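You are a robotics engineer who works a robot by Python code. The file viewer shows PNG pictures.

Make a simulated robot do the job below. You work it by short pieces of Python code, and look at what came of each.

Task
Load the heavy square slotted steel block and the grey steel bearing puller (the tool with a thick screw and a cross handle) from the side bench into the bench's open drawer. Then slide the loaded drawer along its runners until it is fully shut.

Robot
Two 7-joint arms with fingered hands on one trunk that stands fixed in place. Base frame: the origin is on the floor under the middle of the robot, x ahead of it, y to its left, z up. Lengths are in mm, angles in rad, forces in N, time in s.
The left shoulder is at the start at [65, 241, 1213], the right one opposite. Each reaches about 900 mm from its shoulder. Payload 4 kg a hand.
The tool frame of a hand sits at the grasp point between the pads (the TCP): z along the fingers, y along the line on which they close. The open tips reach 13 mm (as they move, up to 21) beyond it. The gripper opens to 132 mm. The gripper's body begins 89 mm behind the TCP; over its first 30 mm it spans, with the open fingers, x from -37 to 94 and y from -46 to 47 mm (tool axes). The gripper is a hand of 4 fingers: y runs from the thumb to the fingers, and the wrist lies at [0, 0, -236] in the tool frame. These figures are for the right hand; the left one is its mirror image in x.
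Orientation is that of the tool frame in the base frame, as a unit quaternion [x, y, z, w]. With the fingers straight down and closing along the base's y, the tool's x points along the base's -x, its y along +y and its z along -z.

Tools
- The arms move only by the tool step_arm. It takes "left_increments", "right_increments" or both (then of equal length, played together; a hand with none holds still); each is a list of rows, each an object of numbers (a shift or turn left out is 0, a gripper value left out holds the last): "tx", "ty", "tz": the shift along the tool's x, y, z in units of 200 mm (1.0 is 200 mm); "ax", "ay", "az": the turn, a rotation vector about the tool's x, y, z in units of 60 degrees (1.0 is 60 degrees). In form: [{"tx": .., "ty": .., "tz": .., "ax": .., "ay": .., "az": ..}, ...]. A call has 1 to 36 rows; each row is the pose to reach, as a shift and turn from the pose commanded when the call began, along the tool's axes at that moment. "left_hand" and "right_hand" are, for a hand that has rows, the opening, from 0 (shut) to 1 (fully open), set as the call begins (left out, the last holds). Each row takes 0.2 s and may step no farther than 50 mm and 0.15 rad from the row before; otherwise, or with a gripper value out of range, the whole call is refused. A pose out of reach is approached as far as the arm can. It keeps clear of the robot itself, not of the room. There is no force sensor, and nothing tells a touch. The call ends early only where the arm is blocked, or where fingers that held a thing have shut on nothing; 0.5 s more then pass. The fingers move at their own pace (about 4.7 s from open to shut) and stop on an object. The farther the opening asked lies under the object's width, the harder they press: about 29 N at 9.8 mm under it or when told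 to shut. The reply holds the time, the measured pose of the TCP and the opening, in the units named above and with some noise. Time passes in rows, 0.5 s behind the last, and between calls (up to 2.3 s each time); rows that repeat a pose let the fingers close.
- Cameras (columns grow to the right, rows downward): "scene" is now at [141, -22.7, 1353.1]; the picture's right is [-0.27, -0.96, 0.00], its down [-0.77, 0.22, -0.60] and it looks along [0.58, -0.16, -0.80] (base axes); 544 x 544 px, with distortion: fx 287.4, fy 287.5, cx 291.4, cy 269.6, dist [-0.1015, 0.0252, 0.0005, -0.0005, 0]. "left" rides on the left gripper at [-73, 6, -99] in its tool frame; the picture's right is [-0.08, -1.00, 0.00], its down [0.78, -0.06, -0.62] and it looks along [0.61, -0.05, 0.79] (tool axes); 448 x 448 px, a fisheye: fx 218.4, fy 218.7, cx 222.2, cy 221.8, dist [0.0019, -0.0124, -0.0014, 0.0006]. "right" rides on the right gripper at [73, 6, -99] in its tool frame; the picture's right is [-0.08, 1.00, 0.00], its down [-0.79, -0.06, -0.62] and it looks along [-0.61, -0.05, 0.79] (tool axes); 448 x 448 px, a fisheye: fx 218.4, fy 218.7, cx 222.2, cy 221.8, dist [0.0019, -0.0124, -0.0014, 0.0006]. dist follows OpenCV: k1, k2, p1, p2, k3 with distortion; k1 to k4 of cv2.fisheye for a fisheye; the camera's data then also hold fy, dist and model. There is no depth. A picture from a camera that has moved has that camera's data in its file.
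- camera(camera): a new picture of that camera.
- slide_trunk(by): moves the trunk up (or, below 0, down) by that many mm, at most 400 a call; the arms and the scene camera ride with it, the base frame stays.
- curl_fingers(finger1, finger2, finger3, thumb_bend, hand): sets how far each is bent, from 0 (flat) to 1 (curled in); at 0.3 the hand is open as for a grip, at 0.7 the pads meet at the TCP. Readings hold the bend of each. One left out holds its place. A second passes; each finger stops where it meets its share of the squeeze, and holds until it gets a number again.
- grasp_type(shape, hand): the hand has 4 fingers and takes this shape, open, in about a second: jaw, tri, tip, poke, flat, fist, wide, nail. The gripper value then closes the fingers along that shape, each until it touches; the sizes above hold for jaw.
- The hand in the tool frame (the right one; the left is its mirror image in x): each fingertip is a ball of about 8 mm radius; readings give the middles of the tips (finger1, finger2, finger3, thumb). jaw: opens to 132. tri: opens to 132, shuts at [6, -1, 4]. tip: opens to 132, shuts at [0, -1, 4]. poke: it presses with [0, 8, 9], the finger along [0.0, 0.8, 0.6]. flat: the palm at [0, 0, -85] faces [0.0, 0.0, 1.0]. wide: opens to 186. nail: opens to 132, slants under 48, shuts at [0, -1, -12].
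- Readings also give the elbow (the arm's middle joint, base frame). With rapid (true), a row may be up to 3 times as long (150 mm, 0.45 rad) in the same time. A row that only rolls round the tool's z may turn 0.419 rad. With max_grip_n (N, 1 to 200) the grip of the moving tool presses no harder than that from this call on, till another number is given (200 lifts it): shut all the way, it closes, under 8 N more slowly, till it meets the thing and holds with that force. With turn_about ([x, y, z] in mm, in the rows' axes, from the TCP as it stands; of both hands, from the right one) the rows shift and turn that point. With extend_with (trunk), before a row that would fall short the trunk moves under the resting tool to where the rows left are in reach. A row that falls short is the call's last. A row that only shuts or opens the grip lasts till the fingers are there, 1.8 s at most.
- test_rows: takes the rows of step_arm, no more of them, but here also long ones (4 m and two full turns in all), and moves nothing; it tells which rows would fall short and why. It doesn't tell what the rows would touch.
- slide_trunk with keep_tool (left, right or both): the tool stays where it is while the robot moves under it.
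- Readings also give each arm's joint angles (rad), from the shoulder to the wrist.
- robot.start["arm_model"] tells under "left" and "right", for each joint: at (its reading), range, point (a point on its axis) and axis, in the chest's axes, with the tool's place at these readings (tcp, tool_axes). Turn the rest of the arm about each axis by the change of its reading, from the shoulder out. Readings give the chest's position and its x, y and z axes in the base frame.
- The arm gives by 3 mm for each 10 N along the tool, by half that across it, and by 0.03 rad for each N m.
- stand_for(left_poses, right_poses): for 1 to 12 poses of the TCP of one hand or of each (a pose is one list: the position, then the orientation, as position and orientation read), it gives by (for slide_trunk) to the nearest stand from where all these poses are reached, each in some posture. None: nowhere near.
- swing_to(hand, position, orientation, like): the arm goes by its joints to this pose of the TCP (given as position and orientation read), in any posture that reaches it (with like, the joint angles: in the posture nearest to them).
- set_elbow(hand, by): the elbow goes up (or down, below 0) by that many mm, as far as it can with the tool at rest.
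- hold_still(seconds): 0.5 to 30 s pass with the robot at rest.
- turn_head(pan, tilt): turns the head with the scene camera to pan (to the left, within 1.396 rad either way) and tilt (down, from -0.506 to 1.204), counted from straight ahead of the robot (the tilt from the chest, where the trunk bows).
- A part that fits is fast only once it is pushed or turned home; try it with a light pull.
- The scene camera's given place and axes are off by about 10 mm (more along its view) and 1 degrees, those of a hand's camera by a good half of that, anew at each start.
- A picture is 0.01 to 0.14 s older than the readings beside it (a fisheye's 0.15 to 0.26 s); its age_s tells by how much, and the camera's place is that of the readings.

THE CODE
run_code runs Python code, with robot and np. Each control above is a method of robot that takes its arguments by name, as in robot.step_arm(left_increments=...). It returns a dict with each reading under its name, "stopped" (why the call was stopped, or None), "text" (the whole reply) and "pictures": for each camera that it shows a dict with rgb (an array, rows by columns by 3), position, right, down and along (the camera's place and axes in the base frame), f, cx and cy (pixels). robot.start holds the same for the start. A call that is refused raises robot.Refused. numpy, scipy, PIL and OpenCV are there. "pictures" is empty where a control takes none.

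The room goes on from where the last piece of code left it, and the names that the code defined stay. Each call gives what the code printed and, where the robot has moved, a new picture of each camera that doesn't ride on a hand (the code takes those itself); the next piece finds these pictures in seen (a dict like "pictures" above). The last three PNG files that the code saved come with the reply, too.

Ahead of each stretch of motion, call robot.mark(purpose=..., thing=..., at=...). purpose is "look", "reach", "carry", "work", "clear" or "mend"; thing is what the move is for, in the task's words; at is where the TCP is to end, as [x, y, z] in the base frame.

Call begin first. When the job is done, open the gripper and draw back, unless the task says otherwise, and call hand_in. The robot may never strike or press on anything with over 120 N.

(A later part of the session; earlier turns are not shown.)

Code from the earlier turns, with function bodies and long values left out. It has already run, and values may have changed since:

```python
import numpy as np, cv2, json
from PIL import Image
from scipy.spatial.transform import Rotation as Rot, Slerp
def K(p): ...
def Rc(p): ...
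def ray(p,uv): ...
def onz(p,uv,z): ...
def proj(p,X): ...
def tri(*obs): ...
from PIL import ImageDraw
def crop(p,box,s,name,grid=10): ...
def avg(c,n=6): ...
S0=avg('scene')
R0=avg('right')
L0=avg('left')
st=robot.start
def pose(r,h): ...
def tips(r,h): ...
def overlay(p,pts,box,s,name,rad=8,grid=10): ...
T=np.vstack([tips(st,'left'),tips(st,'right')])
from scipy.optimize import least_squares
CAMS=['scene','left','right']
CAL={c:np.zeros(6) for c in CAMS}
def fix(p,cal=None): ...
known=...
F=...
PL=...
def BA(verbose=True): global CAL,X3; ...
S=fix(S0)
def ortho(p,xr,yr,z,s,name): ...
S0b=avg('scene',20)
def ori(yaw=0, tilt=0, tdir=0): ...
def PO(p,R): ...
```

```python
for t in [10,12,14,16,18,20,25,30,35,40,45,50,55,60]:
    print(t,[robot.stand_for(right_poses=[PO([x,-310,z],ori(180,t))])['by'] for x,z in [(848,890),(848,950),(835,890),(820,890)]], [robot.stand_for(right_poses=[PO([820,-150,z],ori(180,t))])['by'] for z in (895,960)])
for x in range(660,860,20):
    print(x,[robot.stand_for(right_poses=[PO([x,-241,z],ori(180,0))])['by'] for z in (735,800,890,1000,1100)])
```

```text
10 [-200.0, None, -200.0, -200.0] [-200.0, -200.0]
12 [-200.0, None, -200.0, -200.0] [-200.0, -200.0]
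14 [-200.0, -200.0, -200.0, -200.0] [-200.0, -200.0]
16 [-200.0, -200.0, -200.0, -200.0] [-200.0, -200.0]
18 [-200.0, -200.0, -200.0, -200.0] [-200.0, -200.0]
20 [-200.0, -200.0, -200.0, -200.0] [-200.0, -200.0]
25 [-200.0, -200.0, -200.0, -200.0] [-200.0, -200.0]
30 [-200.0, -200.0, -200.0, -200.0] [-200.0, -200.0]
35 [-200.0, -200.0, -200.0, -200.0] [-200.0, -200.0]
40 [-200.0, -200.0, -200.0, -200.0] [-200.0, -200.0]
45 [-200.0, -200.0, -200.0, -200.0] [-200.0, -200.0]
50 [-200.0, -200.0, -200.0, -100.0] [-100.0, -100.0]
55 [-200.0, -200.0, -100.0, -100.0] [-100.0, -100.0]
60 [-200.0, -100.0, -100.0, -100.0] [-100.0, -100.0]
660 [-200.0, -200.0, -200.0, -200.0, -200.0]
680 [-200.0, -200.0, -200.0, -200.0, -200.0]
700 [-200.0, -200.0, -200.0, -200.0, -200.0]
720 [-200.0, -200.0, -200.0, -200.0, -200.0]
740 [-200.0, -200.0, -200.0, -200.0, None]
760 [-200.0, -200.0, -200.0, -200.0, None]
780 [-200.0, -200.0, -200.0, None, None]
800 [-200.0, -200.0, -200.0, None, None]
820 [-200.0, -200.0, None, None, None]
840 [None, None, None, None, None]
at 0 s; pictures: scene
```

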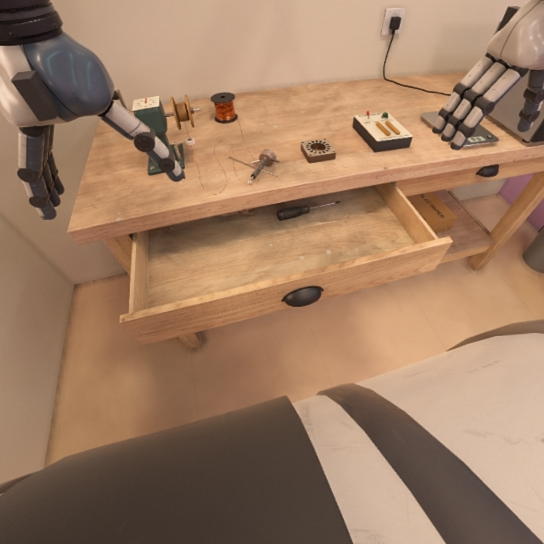

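```python
CMD={h:pose(st,h) for h in ('left','right')}
def rows_of(h,poses,base=None):
    p0,R0_=base or CMD[h]; out=[]
    for p,R in poses:
        t=R0_.inv().apply(np.array(p,float)-p0)/200; a=(R0_.inv()*R).as_rotvec()/np.radians(60)
        out.append(dict(zip(['tx','ty','tz','ax','ay','az'],[float(v) for v in (*t,*a)])))
    return out
for x in (640,660,680,700,710,720,730):
    r=robot.test_rows(right_increments=rows_of('right',[([x,-241,978],ori(0,0))]))
    print(x,r['text'],'|',robot.stand_for(right_poses=[PO([x,-241,978],ori(0,0))])['by'])
def edge(z,ok):
    lo,hi=450,950
    for i in range(8):
        m=(lo+hi)/2
        b=robot.stand_for(right_poses=[PO([m,-241,z],ori(0,0))])['by']
        if ok(b): lo=m
        else: hi=m
    return lo
for z in (600,700,800,900,1000,1100): print(z+236,edge(z,lambda b:b==0),edge(z,lambda b:b is not None and b>=-100),edge(z,lambda b:b is not None))
```

```text
640 every row is in reach
right fingertips at the last pose, as now bent (base frame): [[617.0, -166.0, 974.0], [640.0, -166.0, 974.0], [663.0, -166.0, 974.0], [640.0, -315.0, 975.0]] | -100.0
660 every row is in reach
right fingertips at the last pose, as now bent (base frame): [[637.0, -166.0, 974.0], [660.0, -166.0, 974.0], [683.0, -166.0, 974.0], [660.0, -315.0, 975.0]] | -200.0
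680 every row is in reach
right fingertips at the last pose, as now bent (base frame): [[657.0, -166.0, 974.0], [680.0, -166.0, 974.0], [703.0, -166.0, 974.0], [680.0, -315.0, 975.0]] | -200.0
700 every row is in reach
right fingertips at the last pose, as now bent (base frame): [[677.0, -166.0, 974.0], [700.0, -166.0, 974.0], [723.0, -166.0, 974.0], [700.0, -315.0, 975.0]] | -200.0
710 every row is in reach
right fingertips at the last pose, as now bent (base frame): [[687.0, -166.0, 974.0], [710.0, -166.0, 974.0], [733.0, -166.0, 974.0], [710.0, -315.0, 975.0]] | -200.0
720 every row is in reach
right fingertips at the last pose, as now bent (base frame): [[697.0, -166.0, 974.0], [720.0, -166.0, 974.0], [743.0, -166.0, 974.0], [720.0, -315.0, 975.0]] | -200.0
730 every row is in reach
right fingertips at the last pose, as now bent (base frame): [[707.0, -166.0, 974.0], [730.0, -166.0, 974.0], [753.0, -166.0, 974.0], [730.0, -315.0, 975.0]] | -200.0
836 450 578.90625 799.609375
936 522.265625 625.78125 819.140625
1036 569.140625 649.21875 821.09375
1136 594.53125 653.125 807.421875
1236 598.4375 639.453125 778.125
1336 584.765625 604.296875 727.34375
at 0 s; pictures: scene
```

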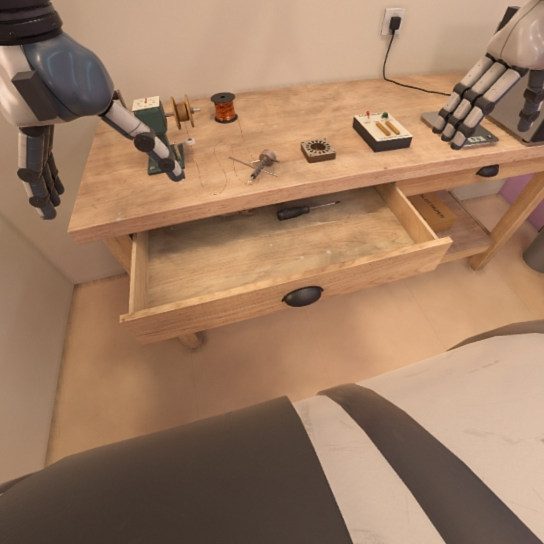

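```python
def show(r):
    print('stopped:',r['stopped'])
    for k in r:
        if k not in('text','pictures','stopped'): print(' ',k,r[k])
robot.mark(purpose='reach',thing='heavy square slotted steel block',at=[848,-310,899])
r=robot.slide_trunk(by=-110); print(r['text'])
if r['stopped'] is None and min(r['left_position'][2],r['right_position'][2])>1005:
    r=robot.slide_trunk(by=-65); print(r['text'])
```

```text
time: 1.9
left_position: [481.2, 99.7, 1022.0]
left_orientation: [0.0, 1.0, 0.001, 0.004]
left_grip_width: 131.9
left_shape: jaw
left_bend: [0.3, 0.3, 0.3, 0.3]
left_fingertips: [[-22.9, 74.2, 5.8], [0.1, 74.2, 5.2], [23.3, 74.1, 5.3], [0.1, -76.4, 4.2]]
left_joint angles: [2.955, 0.321, 0.764, 1.979, -0.641, -1.087, 2.539]
left_elbow: [298.3, 333.7, 1384.8]
right_position: [494.9, -433.0, 941.4]
right_orientation: [0.001, 0.994, -0.002, -0.105]
right_grip_width: 131.9
right_shape: jaw
right_bend: [0.3, 0.3, 0.3, 0.3]
right_fingertips: [[22.9, 73.2, 4.3], [-0.1, 74.0, 5.2], [-23.7, 73.9, 5.0], [-0.3, -75.2, 3.9]]
right_joint angles: [2.953, 0.372, -0.243, 1.766, 2.812, 1.028, 1.4]
right_elbow: [299.8, -374.2, 1368.2]
trunk travel left (down, up): [-116.0, 235.0]
chest position: [105.7, -0.3, 1107.4]
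chest axes: [[0.9558, 0.0, -0.2941], [0.0, 1.0, -0.0002], [0.2941, 0.0002, 0.9558]]
head pan, tilt: [-0.276, 0.929]
the right hand was carried 27.0 mm aside
at 2 s; pictures: scene
```

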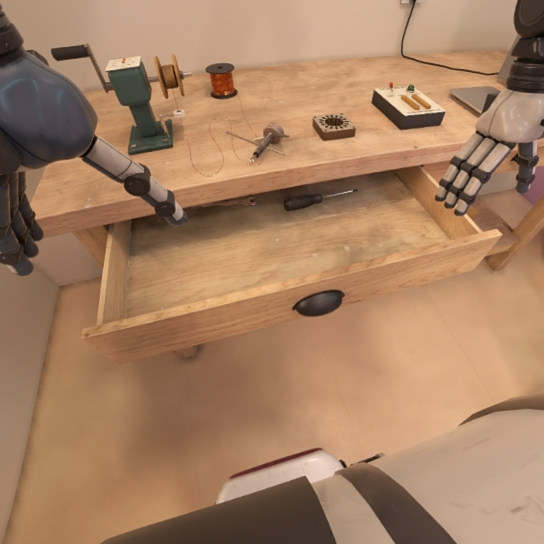

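```python
def shot(c,n=6):
    p=avg(c,n); p['cam']=c; return p
def state(n=6):
    rs=[robot.camera(camera='scene') for i in range(n)]
    return rs
rr=robot.camera(camera='scene'); print(rr.keys()); print(rr['text'])
S1=shot('scene',10);R1=shot('right');L1=shot('left')
r1=r
AM=st['arm_model']
def fk(h,q,chest):
    m=AM[h]; Rm=np.eye(3); t=np.zeros(3); pts=[]
    for i in range(7):
        p=np.array(m['point'][i]); a=np.array(m['axis'][i]); a=a/np.linalg.norm(a)
        pts.append(Rm@p+t)
        Q=cv2.Rodrigues(a*(q[i]-m['at'][i]))[0]
        t=t+Rm@(p-Q@p); Rm=Rm@Q
    cp,cR=chest
    return cp+cR@(Rm@np.array(m['tcp'])+t), cR@Rm@np.array(m['tool_axes']).T, cp+np.array(pts)@cR.T
def chest_of(r): return np.array(r['chest position']),np.array(r['chest axes']).T
for h in('left','right'):
    p,Rm,pts=fk(h,r1[h+'_joint angles'],chest_of(r1)); print(p,Rot.from_matrix(Rm).as_quat(),pts[3])
def chest_at(d):
    b=0.0576+0.00219*d
    return np.array([29.2+260*np.sin(b),0,1215.5-d*0.985]),Rot.from_euler('y',b).as_matrix()
def ik(h,p,R,chest,q0,w=0.5,mg=0.02):
    rg=np.array(AM[h]['range']); lo,hi=rg[:,0]+mg,rg[:,1]-mg; q0=np.clip(q0,lo+1e-4,hi-1e-4); Rt=R.as_matrix()
    def f(q):
        a,b,_=fk(h,q,chest); return np.concatenate([a-p,200*cv2.Rodrigues(Rt.T@b)[0].ravel(),w*(q-q0)])
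    s=least_squares(f,q0,bounds=(lo,hi)); return s.x,np.linalg.norm(s.fun[:6])
for mode in (0,1):
  q=np.array(r1['left_joint angles'])
  for d in (130,150,170,190,210,226):
    q,e=ik('left',np.array([481,100,1022-mode*(d-110)]),ori(),chest_at(d),q); print(mode,d,q,round(e,1),fk('left',q,chest_at(d))[2][3])
crop(S1,(215,105,365,180),8,'a.png')
Image.fromarray(R1['rgb']).resize((896,896),Image.LANCZOS).save('b.png')
crop(S1,(220,115,295,170),14,'c.png',5)
```

```text
dict_keys(['stopped', 'text', 'taken', 'pictures'])
taken
[ 481.59  100.34 1023.24] [0. 1. 0. 0.] [ 299.28  329.23 1385.2 ]
[ 494.71 -433.52  942.49] [ 0.    0.99 -0.   -0.11] [ 299.36 -373.05 1367.99]
0 130 [ 2.95  0.41  0.9   1.98 -0.72 -1.21  2.64] 0.0 [ 317.19  357.25 1349.41]
0 150 [ 2.95  0.48  1.03  1.98 -0.76 -1.32  2.71] 0.0 [ 332.65  375.51 1316.58]
0 170 [ 2.95  0.52  1.15  1.97 -0.78 -1.42  2.78] 0.0 [ 347.99  387.91 1285.18]
0 190 [ 2.95  0.55  1.27  1.95 -0.8  -1.51  2.83] 0.0 [ 363.47  395.76 1255.23]
0 210 [ 2.95  0.57  1.39  1.93 -0.8  -1.6   2.88] 0.0 [ 379.28  399.9  1226.57]
0 226 [ 2.95  0.57  1.48  1.92 -0.8  -1.67  2.92] 0.0 [ 392.27  400.86 1204.46]
1 130 [ 2.95  0.39  0.86  2.01 -0.72 -1.14  2.64] 0.0 [ 319.56  350.22 1350.74]
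1 150 [ 2.95  0.44  0.94  2.04 -0.78 -1.18  2.72] 0.0 [ 336.82  365.47 1318.56]
1 170 [ 2.95  0.48  1.01  2.08 -0.83 -1.23  2.79] 0.0 [ 353.71  378.17 1286.26]
1 190 [ 2.95  0.52  1.08  2.11 -0.87 -1.27  2.85] 0.0 [ 369.75  388.28 1254.65]
1 210 [ 2.95  0.55  1.16  2.13 -0.9  -1.31  2.91] 0.0 [ 385.41  396.57 1223.28]
1 226 [ 2.95  0.57  1.21  2.16 -0.92 -1.34  2.95] 0.0 [ 397.62  402.   1198.45]
at 2 s; pictures: a.png, b.png, c.png
```

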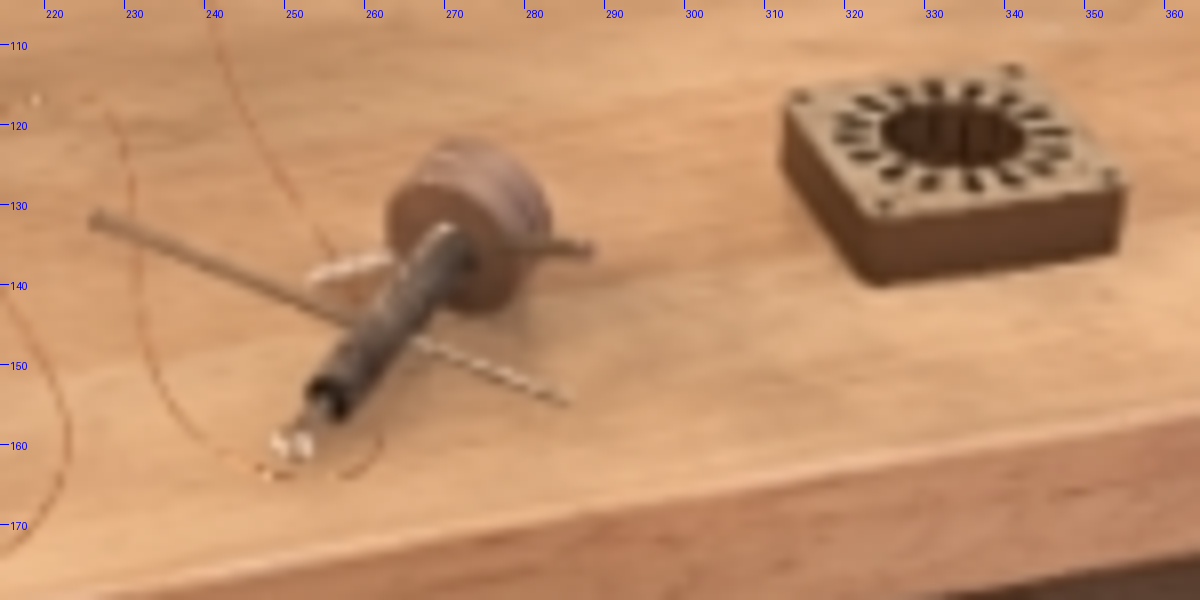

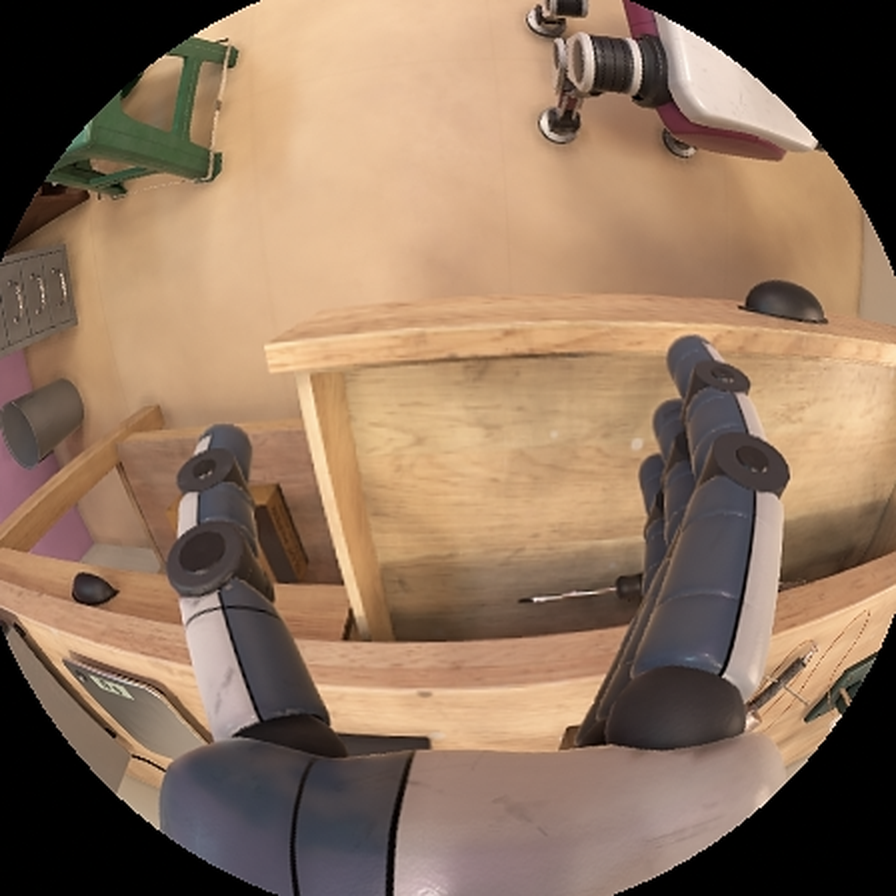

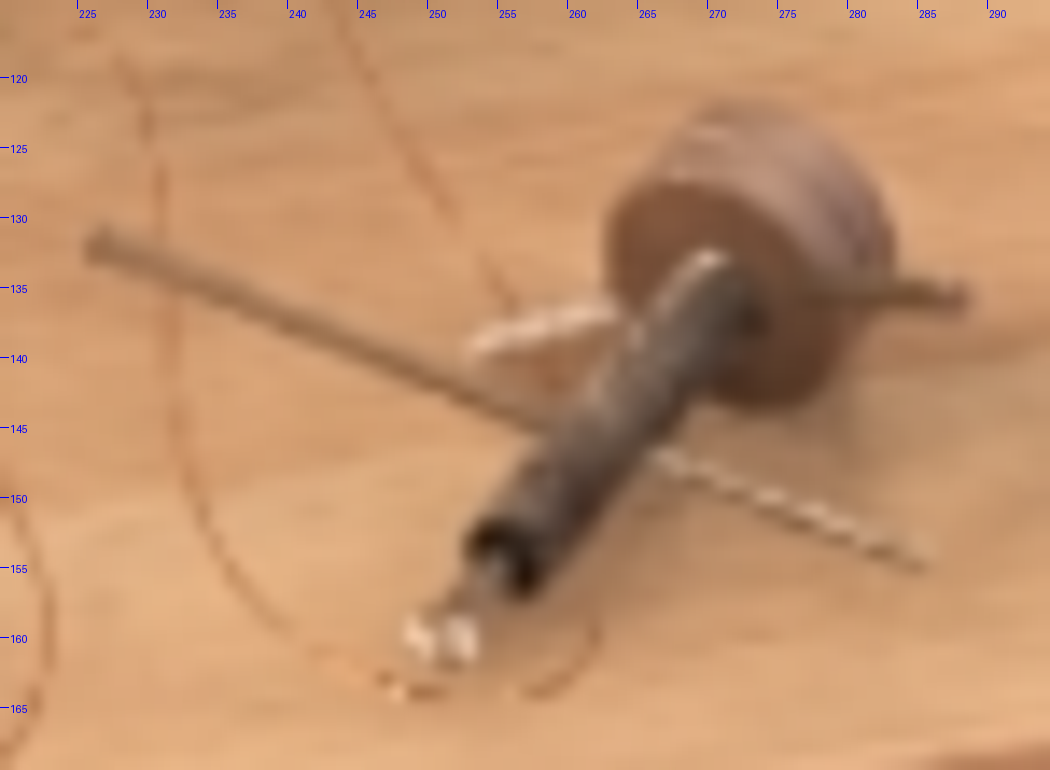

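```python
CMD={h:pose(r1,h) for h in ('left','right')}
def path(h,wps,v=40,w=0.12,blend=40,ramp=3,base=None,vend=None):
    """smooth path through waypoints [(p,R)], corners rounded, eased; returns poses, one a row"""
    p0,Ra=base or CMD[h]
    ps=[np.array(p0,float)]+[np.array(p,float) for p,_ in wps]; Rs=[Ra]+[R for _,R in wps]
    dur=[max(np.linalg.norm(ps[i+1]-ps[i])/v,(Rs[i].inv()*Rs[i+1]).magnitude()/w,1e-3) for i in range(len(wps))]
    ts=np.concatenate([[0],np.cumsum(dur)]); sl=Slerp(ts,Rot.concatenate(Rs)); ps=np.array(ps)
    def at(t): return np.array([np.interp(t,ts,ps[:,k]) for k in range(3)]).T
    n=int(np.ceil(ts[-1]+ramp)); out=[]
    for i in range(1,n+1):
        c=i/n*(ts[-1]+ramp); tt=np.clip(np.linspace(c-ramp,c,21),0,ts[-1])
        out.append((at(tt).mean(0),sl(tt).mean()))
    out[-1]=(ps[-1],Rs[-1]); return out
def test(h,poses):
    return robot.test_rows(**{h+'_increments':rows_of(h,poses)})['text']
def brief(r,h):
    p,R=pose(r,h); e=(CMD[h][1].inv()*R).as_rotvec()
    print('t',r['time'],'stopped',r['stopped'],'| pos',p,'err',p-CMD[h][0],'rot err deg',np.degrees(e),'| grip',r[h+'_grip_width'],r[h+'_bend'],'| q',r[h+'_joint angles'],'elbow',r[h+'_elbow'],'chest',r['chest position'])
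    print(' tips',tips(r,h).round(1).tolist())
    known_=[k for k in r]
    for l in r['text'].split('\n'):
        if l.split(':')[0] not in known_: print(' !',l)
def go(h,poses,hand=None,**kw):
    global last
    a={h+'_increments':rows_of(h,poses)}
    if hand is not None: a[h+'_hand']=float(hand)
    r=robot.step_arm(**a,**kw); last=r
    CMD[h]=(np.array(poses[-1][0],float),poses[-1][1]); brief(r,h)
    if r['stopped']: CMD[h]=pose(r,h)
    return r
pp=path('right',[([720,-355,960],ori(0,13))]); print(len(pp),test('right',pp))
q=np.array(r1['right_joint angles'])
for p,R in pp[::3]+pp[-1:]:
    q,e=ik('right',p,R,chest_of(r1),q); print(p,q,round(e,1))
for d in (140,170,200,226):
    q,e=ik('right',*pp[-1],chest_at(d),q); print(d,q,round(e,1))
for t in (6,8,10,12,14):
  for p in ([848,-310,950],[848,-310,900]):
    q2,e=ik('right',np.array(p),ori(0,t),chest_at(226),q); print(t,p,q2,round(e,1))
```

```text
9 every row is in reach
right fingertips at the last pose, as now bent (base frame): [[699.0, -281.0, 948.0], [721.0, -281.0, 953.0], [744.0, -281.0, 958.0], [721.0, -430.0, 953.0]]
[ 501.77 -430.62  941.97] [ 2.95  0.37 -0.23  1.76  2.81  1.02  1.41] 0.0
[ 588.66 -400.51  949.15] [ 2.86  0.37 -0.08  1.6   2.81  0.96  1.49] 0.0
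[ 694.4  -363.87  957.88] [2.71 0.32 0.04 1.37 2.84 0.87 1.54] 0.0
[ 720. -355.  960.] [2.67 0.3  0.07 1.31 2.84 0.85 1.56] 0.0
140 [2.81 0.39 0.18 1.36 2.66 0.92 1.67] 0.0
170 [2.94 0.47 0.28 1.4  2.52 1.01 1.76] 0.0
200 [2.95 0.7  0.66 1.42 2.14 1.26 1.97] 0.0
226 [2.95 0.79 0.89 1.43 2.01 1.42 2.03] 0.0
6 [848, -310, 950] [2.48 0.18 0.98 0.18 2.14 1.69 1.55] 8.2
6 [848, -310, 900] [2.43 0.22 1.   0.28 2.13 1.62 1.59] 0.0
8 [848, -310, 950] [2.48 0.18 0.99 0.19 2.13 1.68 1.55] 3.0
8 [848, -310, 900] [2.49 0.31 0.99 0.51 2.12 1.53 1.69] 0.0
10 [848, -310, 950] [2.54 0.26 1.   0.39 2.13 1.6  1.64] 0.0
10 [848, -310, 900] [2.53 0.36 0.98 0.64 2.11 1.46 1.75] 0.0
12 [848, -310, 950] [2.58 0.33 0.99 0.56 2.12 1.52 1.71] 0.0
12 [848, -310, 900] [2.56 0.41 0.97 0.74 2.09 1.4  1.79] 0.0
14 [848, -310, 950] [2.61 0.38 0.98 0.68 2.1  1.46 1.77] 0.0
14 [848, -310, 900] [2.57 0.45 1.   0.82 2.04 1.36 1.84] 0.0
at 2 s; pictures: scene
```

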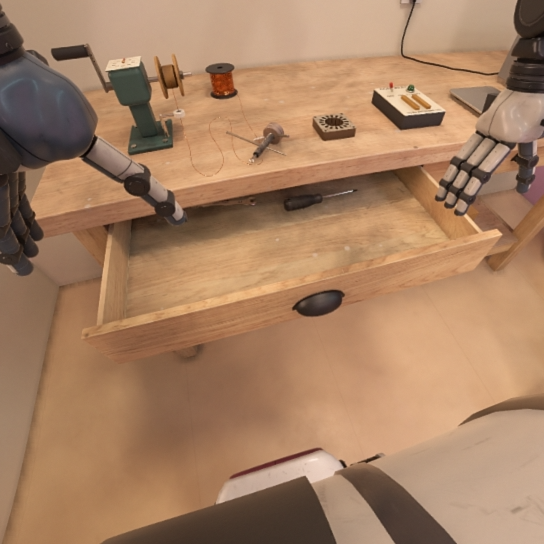

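```python
robot.mark(purpose='reach',thing='heavy square slotted steel block',at=[848,-310,901])
pp=path('right',[([765,-335,955],ori(0,10))]); t=test('right',pp); print(t)
if t.startswith('every'):
    r=go('right',pp)
    if r['stopped'] is None:
        r=robot.slide_trunk(by=-112,keep_tool='both'); print(r['text']); r2=r
```

```text
every row is in reach
right fingertips at the last pose, as now bent (base frame): [[743.0, -261.0, 944.0], [766.0, -261.0, 948.0], [789.0, -261.0, 952.0], [766.0, -410.0, 948.0]]
t 4.6 stopped None | pos [ 764.  -333.4  954.5] err [-1.   1.6 -0.5] rot err deg [0.01 0.13 0.11] | grip 131.9 [0.3, 0.3, 0.3, 0.3] | q [2.442, 0.398, 0.478, 0.984, 2.477, 1.127, 1.726] elbow [414.4, -363.1, 1246.9] chest [107.4, 0.9, 1104.7]
 tips [[742.3, -260.2, 946.4], [765.1, -259.4, 949.4], [788.4, -259.5, 953.6], [764.8, -408.6, 950.7]]
time: 7.2
left_position: [481.8, 100.2, 1021.0]
left_orientation: [0.0, 1.0, 0.0, 0.001]
left_grip_width: 131.9
left_shape: jaw
left_bend: [0.3, 0.3, 0.3, 0.3]
left_fingertips: [[-22.9, 74.2, 5.8], [0.1, 74.2, 5.2], [23.3, 74.1, 5.3], [0.1, -76.4, 4.2]]
left_joint angles: [2.969, 0.59, 1.489, 1.997, -0.824, -1.635, 2.972]
left_elbow: [407.3, 409.7, 1215.4]
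left hand out of reach, approached as far as the arm can: row 1
right_position: [763.8, -334.2, 955.0]
right_orientation: [0.001, 0.996, 0.0, 0.086]
right_grip_width: 131.9
right_shape: jaw
right_bend: [0.3, 0.3, 0.3, 0.3]
right_fingertips: [[22.9, 73.2, 4.3], [-0.1, 74.0, 5.2], [-23.7, 73.9, 5.0], [-0.3, -75.2, 3.9]]
right_joint angles: [2.957, 0.609, 0.721, 1.262, 2.197, 1.33, 1.93]
right_elbow: [414.7, -423.6, 1196.4]
trunk travel left (down, up): [-25.0, 326.0]
chest position: [178.1, -0.0, 1013.6]
chest axes: [[0.8237, 0.0, -0.567], [0.0, 1.0, 0.0], [0.567, 0.0, 0.8237]]
head pan, tilt: [-0.276, 0.929]
at 7 s; pictures: scene
```

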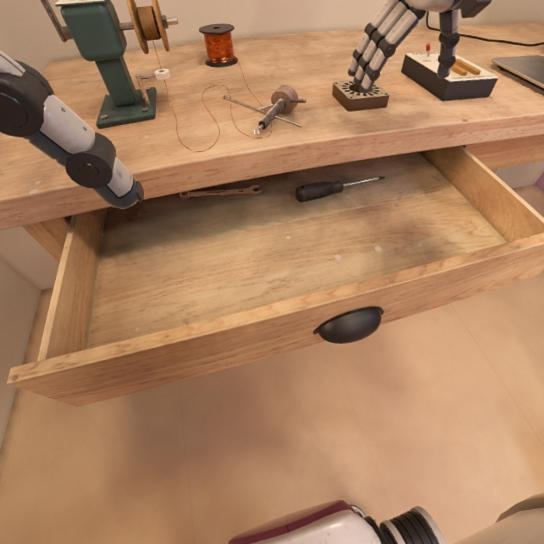

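```python
S2=shot('scene',10);R2=shot('right',10)
Image.fromarray(R2['rgb']).resize((896,896),Image.LANCZOS).save('a.png')
overlay(fix(S2),tips(r2,'right'),(320,40,480,120),7,'b.png')
crop(S2,(215,75,315,145),11,'c.png',5)
for n in ['h1','h2','h3','h4','b1','b2','s1','s2','s3','sd','knot','box1','box2','box3','box4']: print(n,proj(fix(S1),X3[n]),proj(fix(S2),X3[n]),proj(fix(R2),X3[n]))
```

```text
h1 [[324.96 130.78]] [[350.41  98.55]] [[290.71 207.88]]
h2 [[352.66 127.04]] [[384.84  95.06]] [[218.97 211.82]]
h3 [[340.94 113.74]] [[367.77  80.69]] [[224.02 252.7 ]]
h4 [[314.58 117.06]] [[335.33  83.71]] [[281.46 249.08]]
b1 [[323.02 140.96]] [[347.4  112.14]] [[291.   189.04]]
b2 [[354.05 136.48]] [[385.81 107.76]] [[213.53 192.99]]
s1 [[346.58 248.37]] [[377.18 249.46]] [[263.8    2.36]]
s2 [[314.66 255.18]] [[337.16 258.22]] [[319.25  10.84]]
s3 [[276.81 239.69]] [[287.81 238.24]] [[358.48  61.31]]
sd [[356.6  190.14]] [[383.35 178.07]] [[194.95 123.32]]
knot [[415.22 147.43]] [[464.15 121.5 ]] [[ 78.49 142.26]]
box1 [[399.73 130.01]] [[440.81 101.78]] [[104.55 203.84]]
box2 [[439.8  125.17]] [[487.89  97.55]] [[ 40.22 212.  ]]
box3 [[444.57 111.89]] [[496.2   79.64]] [[ 29.57 231.2 ]]
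box4 [[402.95 116.38]] [[446.86  83.29]] [[ 95.4  226.97]]
at 7 s; pictures: a.png, b.png, c.png
```

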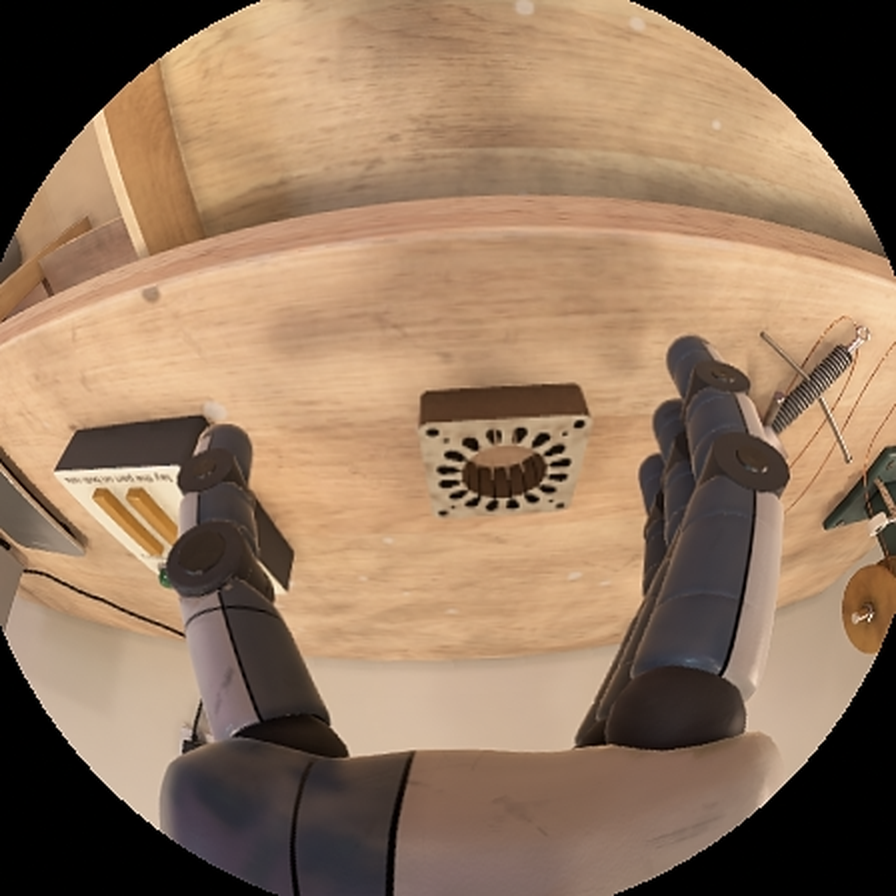

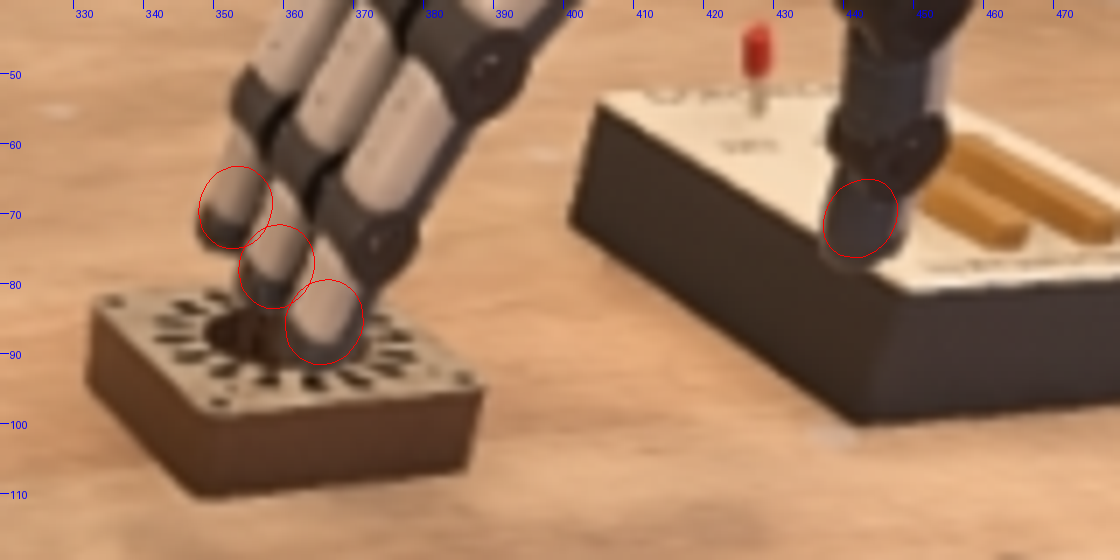

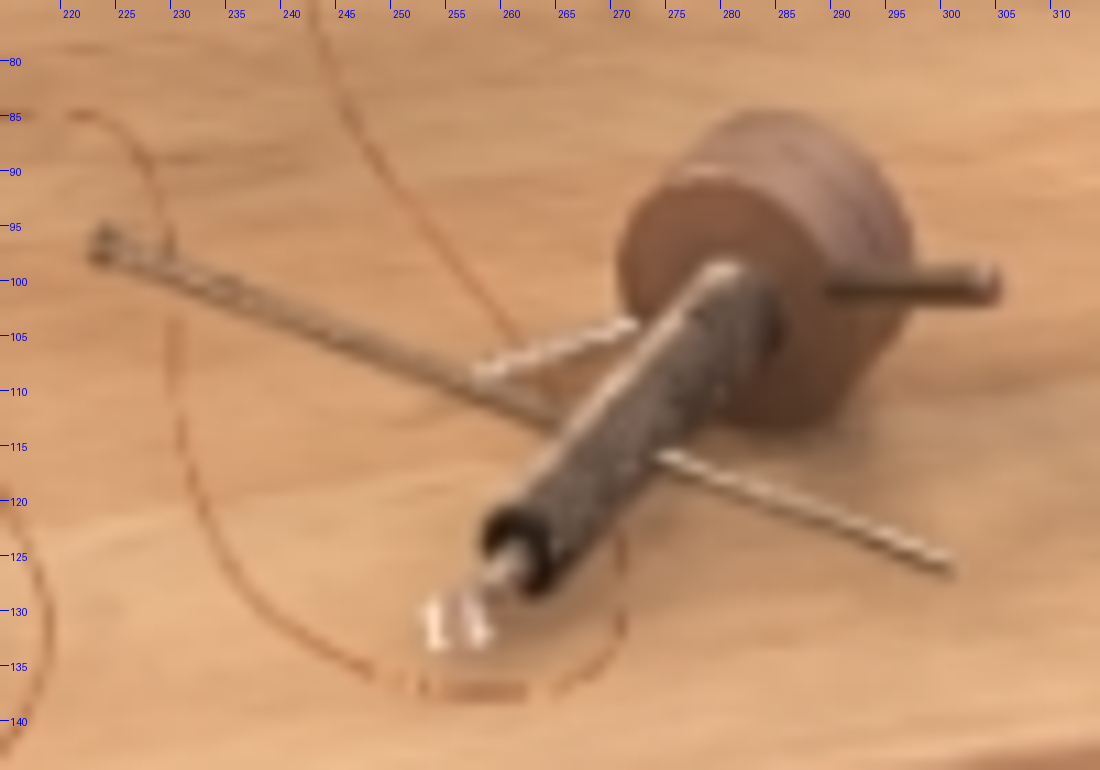

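```python
crop(R2,(200,180,310,270),10,'a.png',5)
crop(R2,(365,145,448,245),10,'b.png',5)
def blob(p,uv,rad=3,dark=True,search=5):
    g=p['rgb'].astype(float)[...,2] if not dark else p['rgb'].astype(float).mean(2)
    d=cv2.GaussianBlur(g,(0,0),rad*0.45)-cv2.GaussianBlur(g,(0,0),rad*0.9)
    if dark:d=-d
    u,v=int(round(uv[0])),int(round(uv[1])); v0=max(v-search,1); w=d[v0:v+search+1,u-search:u+search+1]
    j,i=np.unravel_index(w.argmax(),w.shape); v=v0+j;u=u-search+i
    du=0.5*(d[v,u-1]-d[v,u+1])/(d[v,u-1]-2*d[v,u]+d[v,u+1]); dv=0.5*(d[v-1,u]-d[v+1,u])/(d[v-1,u]-2*d[v,u]+d[v+1,u])
    return (round(float(u+du),2),round(float(v+dv),2))
for n,uv in [('h1',(290,211.5)),('h2',(216,216)),('h3',(222,256)),('h4',(280,252)),('knot',(75,146.5))]: print(n,blob(R2,uv,3,search=3))
for n in ['s1','s2','s3']:
    for p in (S1,S2,R2): print(n,blob(p,proj(fix(p),X3[n])[0],4,False))
```

```text
h1 (289.1, 211.87)
h2 (215.92, 215.94)
h3 (221.14, 256.17)
h4 (279.89, 252.45)
knot (76.83, 147.49)
s1 (346.74, 247.85)
s1 (377.7, 248.22)
s1 (261.93, 3.66)
s2 (314.77, 254.86)
s2 (337.51, 256.8)
s2 (329.97, 6.6)
s3 (276.83, 239.46)
s3 (288.08, 237.29)
s3 (357.82, 61.88)
at 7 s; pictures: a.png, b.png
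```

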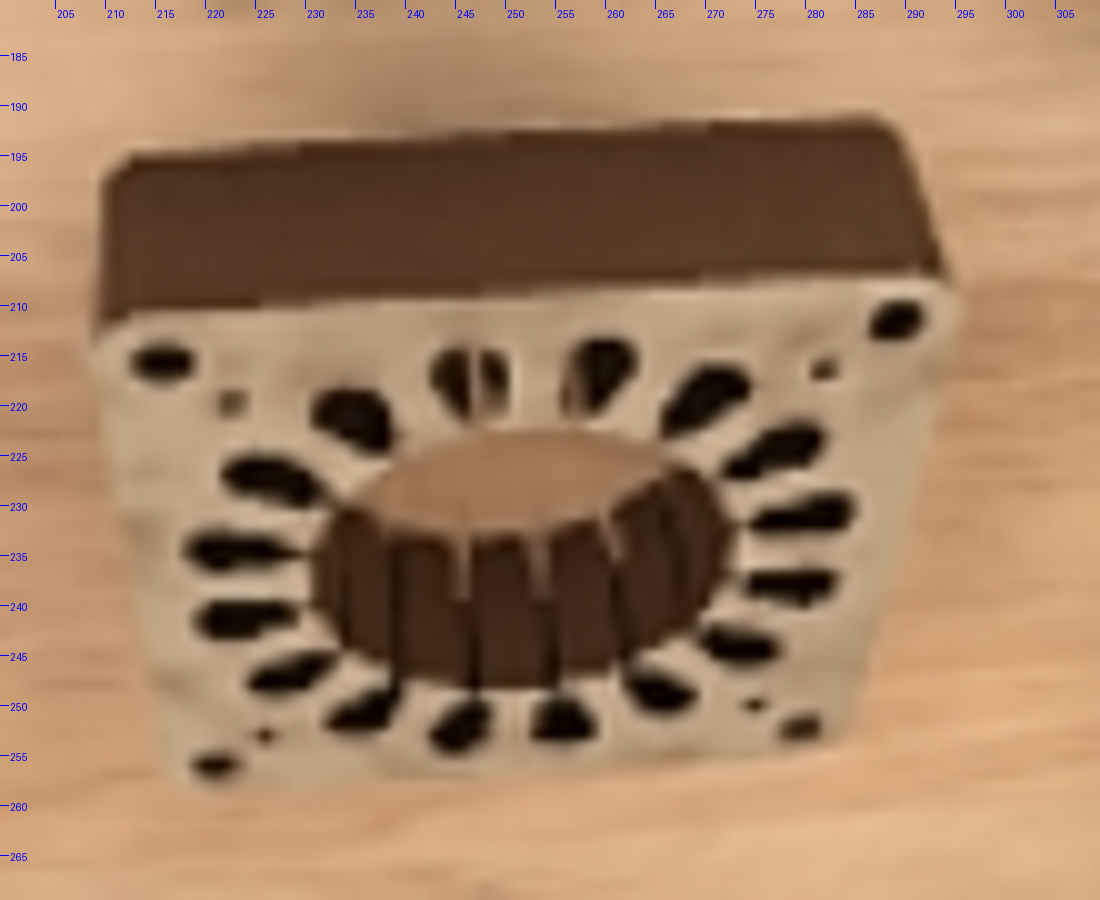

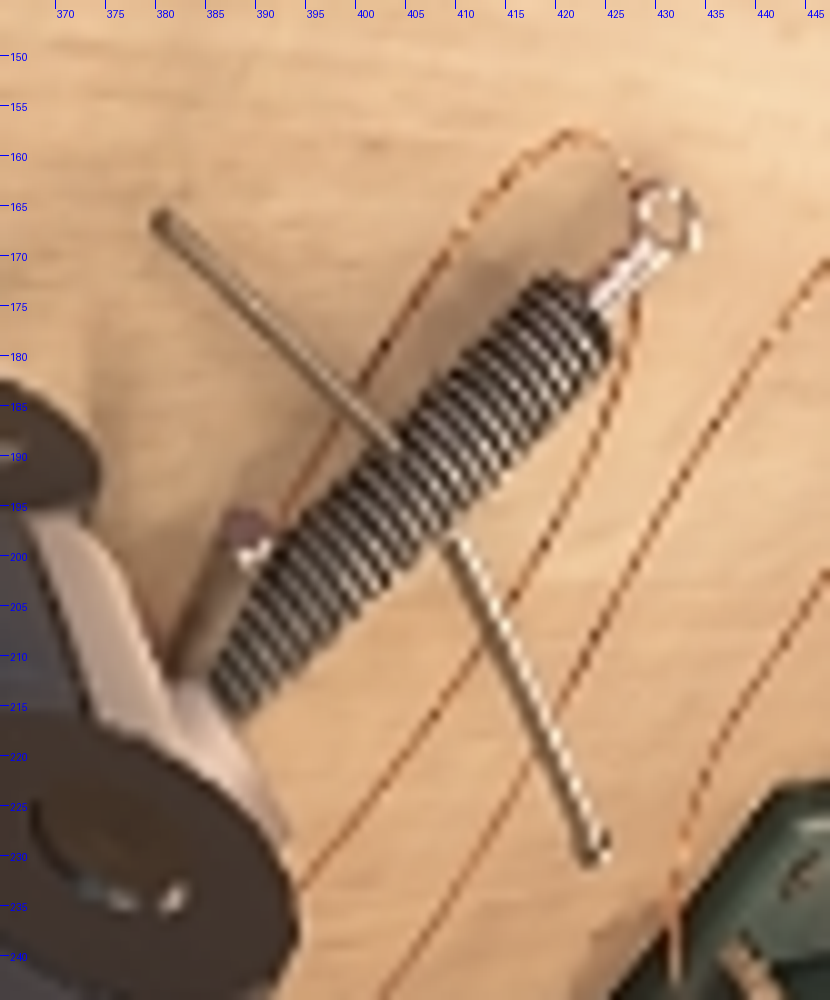

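```python
def add(n,*o): F.setdefault(n,[]).extend(o)
add('h1',(R2,(289.1,211.5)),(S2,(351.1,97)),(S1,(325,130.2)))
add('h2',(R2,(215.9,215.8)),(S2,(385.8,93.6)),(S1,(353,126.6)))
add('h3',(R2,(221.1,256.1)),(S1,(341.3,113.2)))
add('h4',(R2,(279.7,252.3)),(S2,(335.8,82.6)),(S1,(314.6,116.5)))
add('knot',(R2,(75.5,147)))
add('s1',(S1,(346.74,247.85)),(S2,(377.7,248.2)),(R2,(262,3.6)))
add('s2',(S1,(314.77,254.86)),(S2,(337.5,256.8)),(R2,(318.3,11.7)))
add('s3',(S1,(276.83,239.46)),(S2,(288.1,237.3)),(R2,(357.8,61.9)))
add('box1',(S2,(441.7,100.5)))
add('box4',(S2,(448,81.7)))
add('barL',(S0,(228.5,156.8)),(S1,(226,131.8)),(S2,(223.3,96.7)),(R2,(424,230)))
add('barR',(S0,(277,176)),(S1,(285.3,155)),(S2,(301,126.3)),(R2,(380.4,166.5)))
add('ball',(S0,(249.3,181.2)),(S1,(250.9,160)),(S2,(256,131)),(R2,(431,166.5)))
add('pinR',(S0,(278.6,161.1)),(S1,(288,135.8)),(S2,(304.3,100.4)),(R2,(389,197.5)))
add('pinL',(S0,(250.6,162.1)),(S1,(253.3,139.3)),(S2,(257.7,108.8)))
add('send',(S0,(252.6,176.3)),(S1,(255.3,154.7)),(S2,(261.5,124.8)),(R2,(422,176.3)))
add('wire',(S2,(257.5,137.3)),(S0,(249.5,184)),(S1,(252.5,164.3)))
known.append((S2,tips(r2,'right'),[(365.6,85.6),(358.7,77.9),(352.7,69.4),(442.6,71.6)],1.0))
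del F['wire']
BA()
for uv in [(230,193.8),(250,192.7),(275,191.5)]:
    o,d=ray(fix(R2),uv); top=onz(fix(R2),(uv[0]+(uv[0]-230)*0.07,uv[1]+16),X3['h1'][2]); print(top,o+d*(top[0]-o[0])/d[0])
for uv in [(211.5,232),(290.3,230),(250,256.5)]: print(onz(fix(R2),uv,X3['h1'][2]))
```

```text
{'scene': array([ 1.76,  0.41, 21.32, -0.53,  0.37,  0.58]), 'left': array([-5.47, -1.5 , 11.76,  0.44, -0.16, -0.33]), 'right': array([-2.53, -5.53, -5.96, -0.91,  0.24, -0.24])} 23.33832321086066
h1 [ 815.18 -277.72  900.84] [1.16 0.64 0.8 ] [0.1, 0.1, 0.0, 0.1, 0.2]
h2 [ 815.42 -346.63  900.74] [1.24 0.75 0.85] [0.4, 0.2, 0.2, 0.2, 0.2]
h3 [ 885.3  -346.96  900.77] [1.7  0.85 0.91] [0.3, 0.4, 0.3, 0.0]
h4 [ 884.94 -277.58  900.8 ] [1.48 0.71 0.83] [0.1, 0.1, 0.1, 0.2, 0.1]
b1 [ 810.33 -273.15  879.45] [2.03 1.18 1.16] [0.2, 0.2]
b2 [ 810.46 -350.86  879.43] [2.07 1.22 1.16] [0.3, 0.3]
s1 [ 616.91 -273.18  717.99] [0.97 0.73 1.08] [0.2, 0.1, 0.2, 0.0, 0.2, 0.2]
s2 [ 618.53 -195.17  718.11] [0.98 0.68 1.09] [0.2, 0.1, 0.3, 0.2, 0.1, 0.1]
s3 [ 687.74 -124.94  718.17] [1.1  0.68 1.1 ] [0.4, 0.3, 0.1, 0.2, 0.2]
s4 [543.74 111.78 718.01] [1.47 1.23 1.18] [0.4, 0.2]
s5 [ 602.88 -352.98  718.19] [1.36 1.18 1.16] [0.2, 0.2, 0.4]
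sd [ 800.43 -381.61  723.35] [3.59 1.54 3.78] [0.2, 0.2]
fr [ 484.53 -540.77  822.82] [1.18 1.32 1.39] [0.4, 0.3, 0.0]
fr2 [ 501.49 -541.37  822.75] [1.21 1.32 1.39] [0.3, 0.1, 0.6]
fl [486.4  236.48 822.86] [1.26 1.16 1.4 ] [0.2, 0.2]
fl2 [502.64 236.22 822.88] [1.28 1.15 1.41] [0.2, 0.1]
knot [ 732.83 -469.53  879.45] [1.04 1.13 1.1 ] [0.3, 0.3, 0.2]
tc [729.65 347.64 879.35] [2.35 1.79 1.18] [0.3, 0.7]
box1 [ 811.5  -475.13  879.68] [1.87 1.45 1.09] [0.6, 0.4, 0.3]
box2 [ 812.11 -593.6   879.51] [2.28 1.7  1.17] [0.2, 0.1]
box3 [ 809.49 -590.45  915.72] [2.51 1.77 1.34] [0.2, 0.1]
box4 [ 808.93 -471.5   915.81] [1.95 1.45 1.18] [0.2, 0.1, 0.2]
hl [ 484.73 -100.45  752.98] [1.67 1.32 2.14] [0.8, 0.9]
hr [ 483.35 -204.95  752.87] [1.42 1.09 2.12] [0.2, 0.2]
barL [851.99 -61.95 912.44] [1.42 0.72 0.9 ] [0.1, 0.2, 0.2, 0.5]
barR [ 776.18 -173.56  879.54] [1.08 0.65 0.86] [0.1, 0.2, 0.2, 0.1]
ball [762.69 -96.96 889.41] [1.13 0.66 0.87] [0.3, 0.2, 0.3, 0.2]
pinR [ 785.43 -181.78  916.74] [1.07 0.65 0.77] [0.1, 0.3, 0.2, 0.1]
pinL [ 857.59 -119.48  881.28] [8.35 1.54 4.24] [0.1, 0.4, 0.2]
send [ 776.75 -108.93  891.2 ] [1.14 0.66 0.86] [0.2, 0.0, 0.2, 0.1]
[-0.3   0.85 -0.6   0.45 -0.28  0.27 -0.16 -0.56  0.82 -0.26  0.47  0.55  0.25 -0.07 -1.05 -0.44]
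[-1.89  0.87 -1.33  0.86 -0.86  0.9   1.44  0.7 ]
[-0.15  0.39 -0.27  0.89  0.67  0.62 -0.14 -0.85]
[ 0.14  0.41  0.2   0.32  0.25  0.53 -0.91 -0.23]
[ 808.58 -333.35  900.84] [ 808.58 -332.53  879.17]
[ 808.74 -313.95  900.84] [ 808.74 -313.    879.03]
[ 809.03 -289.14  900.84] [ 809.03 -288.    878.68]
[ 839.01 -353.49  900.84]
[ 843.49 -271.79  900.84]
[ 889.88 -313.11  900.84]
at 7 s; pictures: none, as the robot has not moved
```

```python
CMD={h:pose(r2,h) for h in ('left','right')}
CMD['right']=(np.array([764.5,-334.7,955.]),ori(0,10))
G=np.array([848.5,-311.3,904]); RG=ori(0,8)
pp=path('right',[([844,-311.5,946],RG),(G,RG)],v=25,ramp=2); t=test('right',pp); print(len(pp),t)
if t.startswith('every'):
    robot.mark(purpose='reach',thing='heavy square slotted steel block',at=G.tolist())
    r3=go('right',pp,hand=0.82); print(r3['right_fingertips'],r3['left_position'])
    S3=shot('scene');R3=shot('right')
    Image.fromarray(R3['rgb']).resize((896,896),Image.LANCZOS).save('a.png')
    overlay(fix(S3),tips(r3,'right'),(290,40,430,130),7,'b.png')
```

```text
8 every row is in reach
right fingertips at the last pose, as now bent (base frame): [[826.0, -237.0, 894.0], [849.0, -237.0, 897.0], [872.0, -237.0, 901.0], [849.0, -386.0, 898.0]]
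t 9.3 stopped None | pos [ 848.5 -310.8  901.8] err [ 0.   0.5 -2.2] rot err deg [-0.23  0.32  0.02] | grip 107.5 [0.37, 0.37, 0.37, 0.37] | q [2.618, 0.387, 0.895, 0.721, 2.18, 1.436, 1.768] elbow [500.3, -345.8, 1119.6] chest [180.0, 0.1, 1012.0]
 tips [[826.7, -249.2, 893.9], [848.9, -248.8, 897.2], [872.0, -248.4, 900.2], [849.2, -374.7, 898.4]]
[[22.7, 61.6, 5.2], [0.2, 62.0, 4.9], [-23.1, 62.4, 5.0], [-0.3, -63.9, 3.2]] [483.1, 99.4, 1020.0]
at 9 s; pictures: scene, a.png, b.png
```

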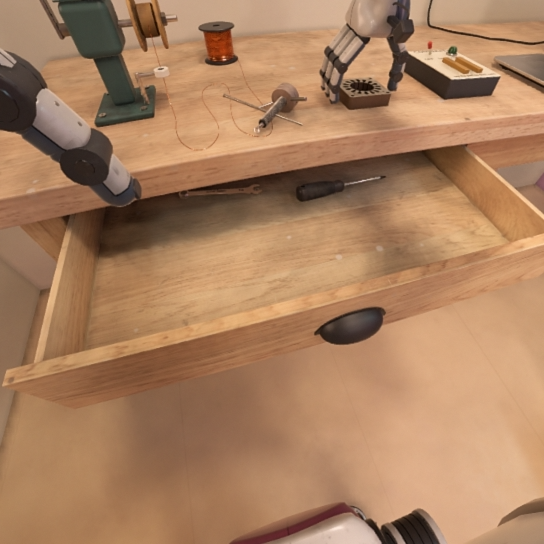

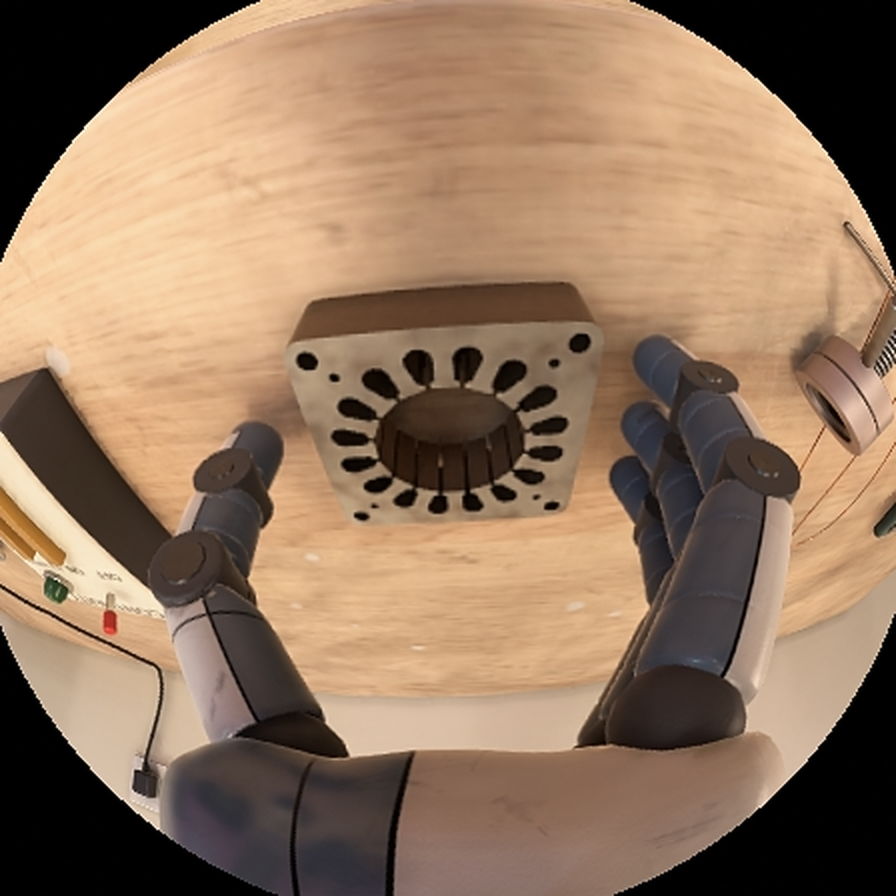

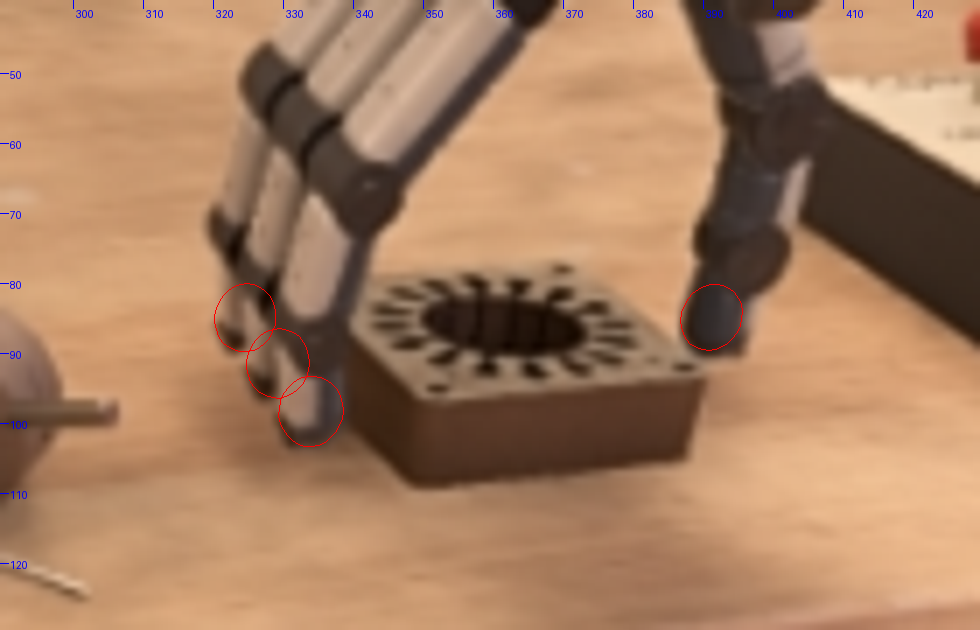

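```python
for n,uv in [('h1',(289.5,171.5)),('h2',(153,180)),('h3',(180.5,258)),('h4',(275.5,252.5))]:
    b=blob(R3,uv,7 if n in('h1','h2') else 4,search=3); print(n,b,proj(fix(R3),X3[n])); add(n,(R3,b))
BA(False)
for n in ['h1','h2','h3','h4','b1','s1','barR','fr']: print(n,X3[n],[np.round(np.linalg.norm(proj(fix(p),X3[n])[0]-uv),1).item() for p,uv in F[n]])
crop(R3,(130,125,320,275),6,'a.png',10)
crop(R3,(380,100,448,240),8,'b.png',10)
g=R3['rgb'].astype(float).mean(2)
for u in (180,220,260):
    d=np.diff(g[130:180,u-1:u+2].mean(1)); v0=130.5+d.argmin(); v1=130.5+d.argmax()
    top=onz(fix(R3),(u,v1),X3['h1'][2]); o,dd=ray(fix(R3),(u,v0)); print(v0,v1,top,o+dd*(top[0]-o[0])/dd[0])
```

```text
h1 (289.41, 171.27) [[285.82 175.97]]
h2 (152.95, 180.32) [[151.12 185.4 ]]
h3 (180.5, 257.68) [[178.99 260.74]]
h4 (275.39, 252.68) [[272.81 255.56]]
{'scene': array([ 2.35, -0.02, 20.73, -0.62,  0.34,  0.54]), 'left': array([-5.6 , -1.87, 11.68,  0.2 , -0.12, -0.36]), 'right': array([-3.08, -4.65, -6.21, -0.7 ,  0.44, -0.35])} 50.23035566019663
h1 [ 812.39 -276.73  901.76] [0.1, 0.0, 2.0, 0.0, 0.2, 0.6]
h2 [ 812.77 -345.21  901.48] [0.3, 0.1, 2.1, 0.1, 0.1, 0.7]
h3 [ 881.92 -345.24  901.42] [0.2, 0.3, 1.7, 0.2, 0.8]
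h4 [ 881.59 -276.41  901.54] [0.1, 0.1, 1.5, 0.1, 0.3, 0.7]
b1 [ 807.49 -272.15  880.37] [0.2, 0.3]
s1 [ 615.65 -273.04  718.55] [0.2, 0.3, 0.4, 0.1, 0.1, 0.5]
barR [ 775.43 -173.34  879.76] [0.3, 0.3, 0.3, 0.3]
fr [ 483.75 -540.2   823.44] [0.4, 0.3, 0.1]
146.5 166.5 [ 805.89 -329.36  901.76] [ 805.89 -332.52  879.93]
143.5 163.5 [ 806.06 -310.38  901.76] [ 806.06 -310.23  880.34]
140.5 161.5 [ 806.07 -291.62  901.76] [ 806.07 -288.01  878.86]
at 9 s; pictures: a.png, b.png
```

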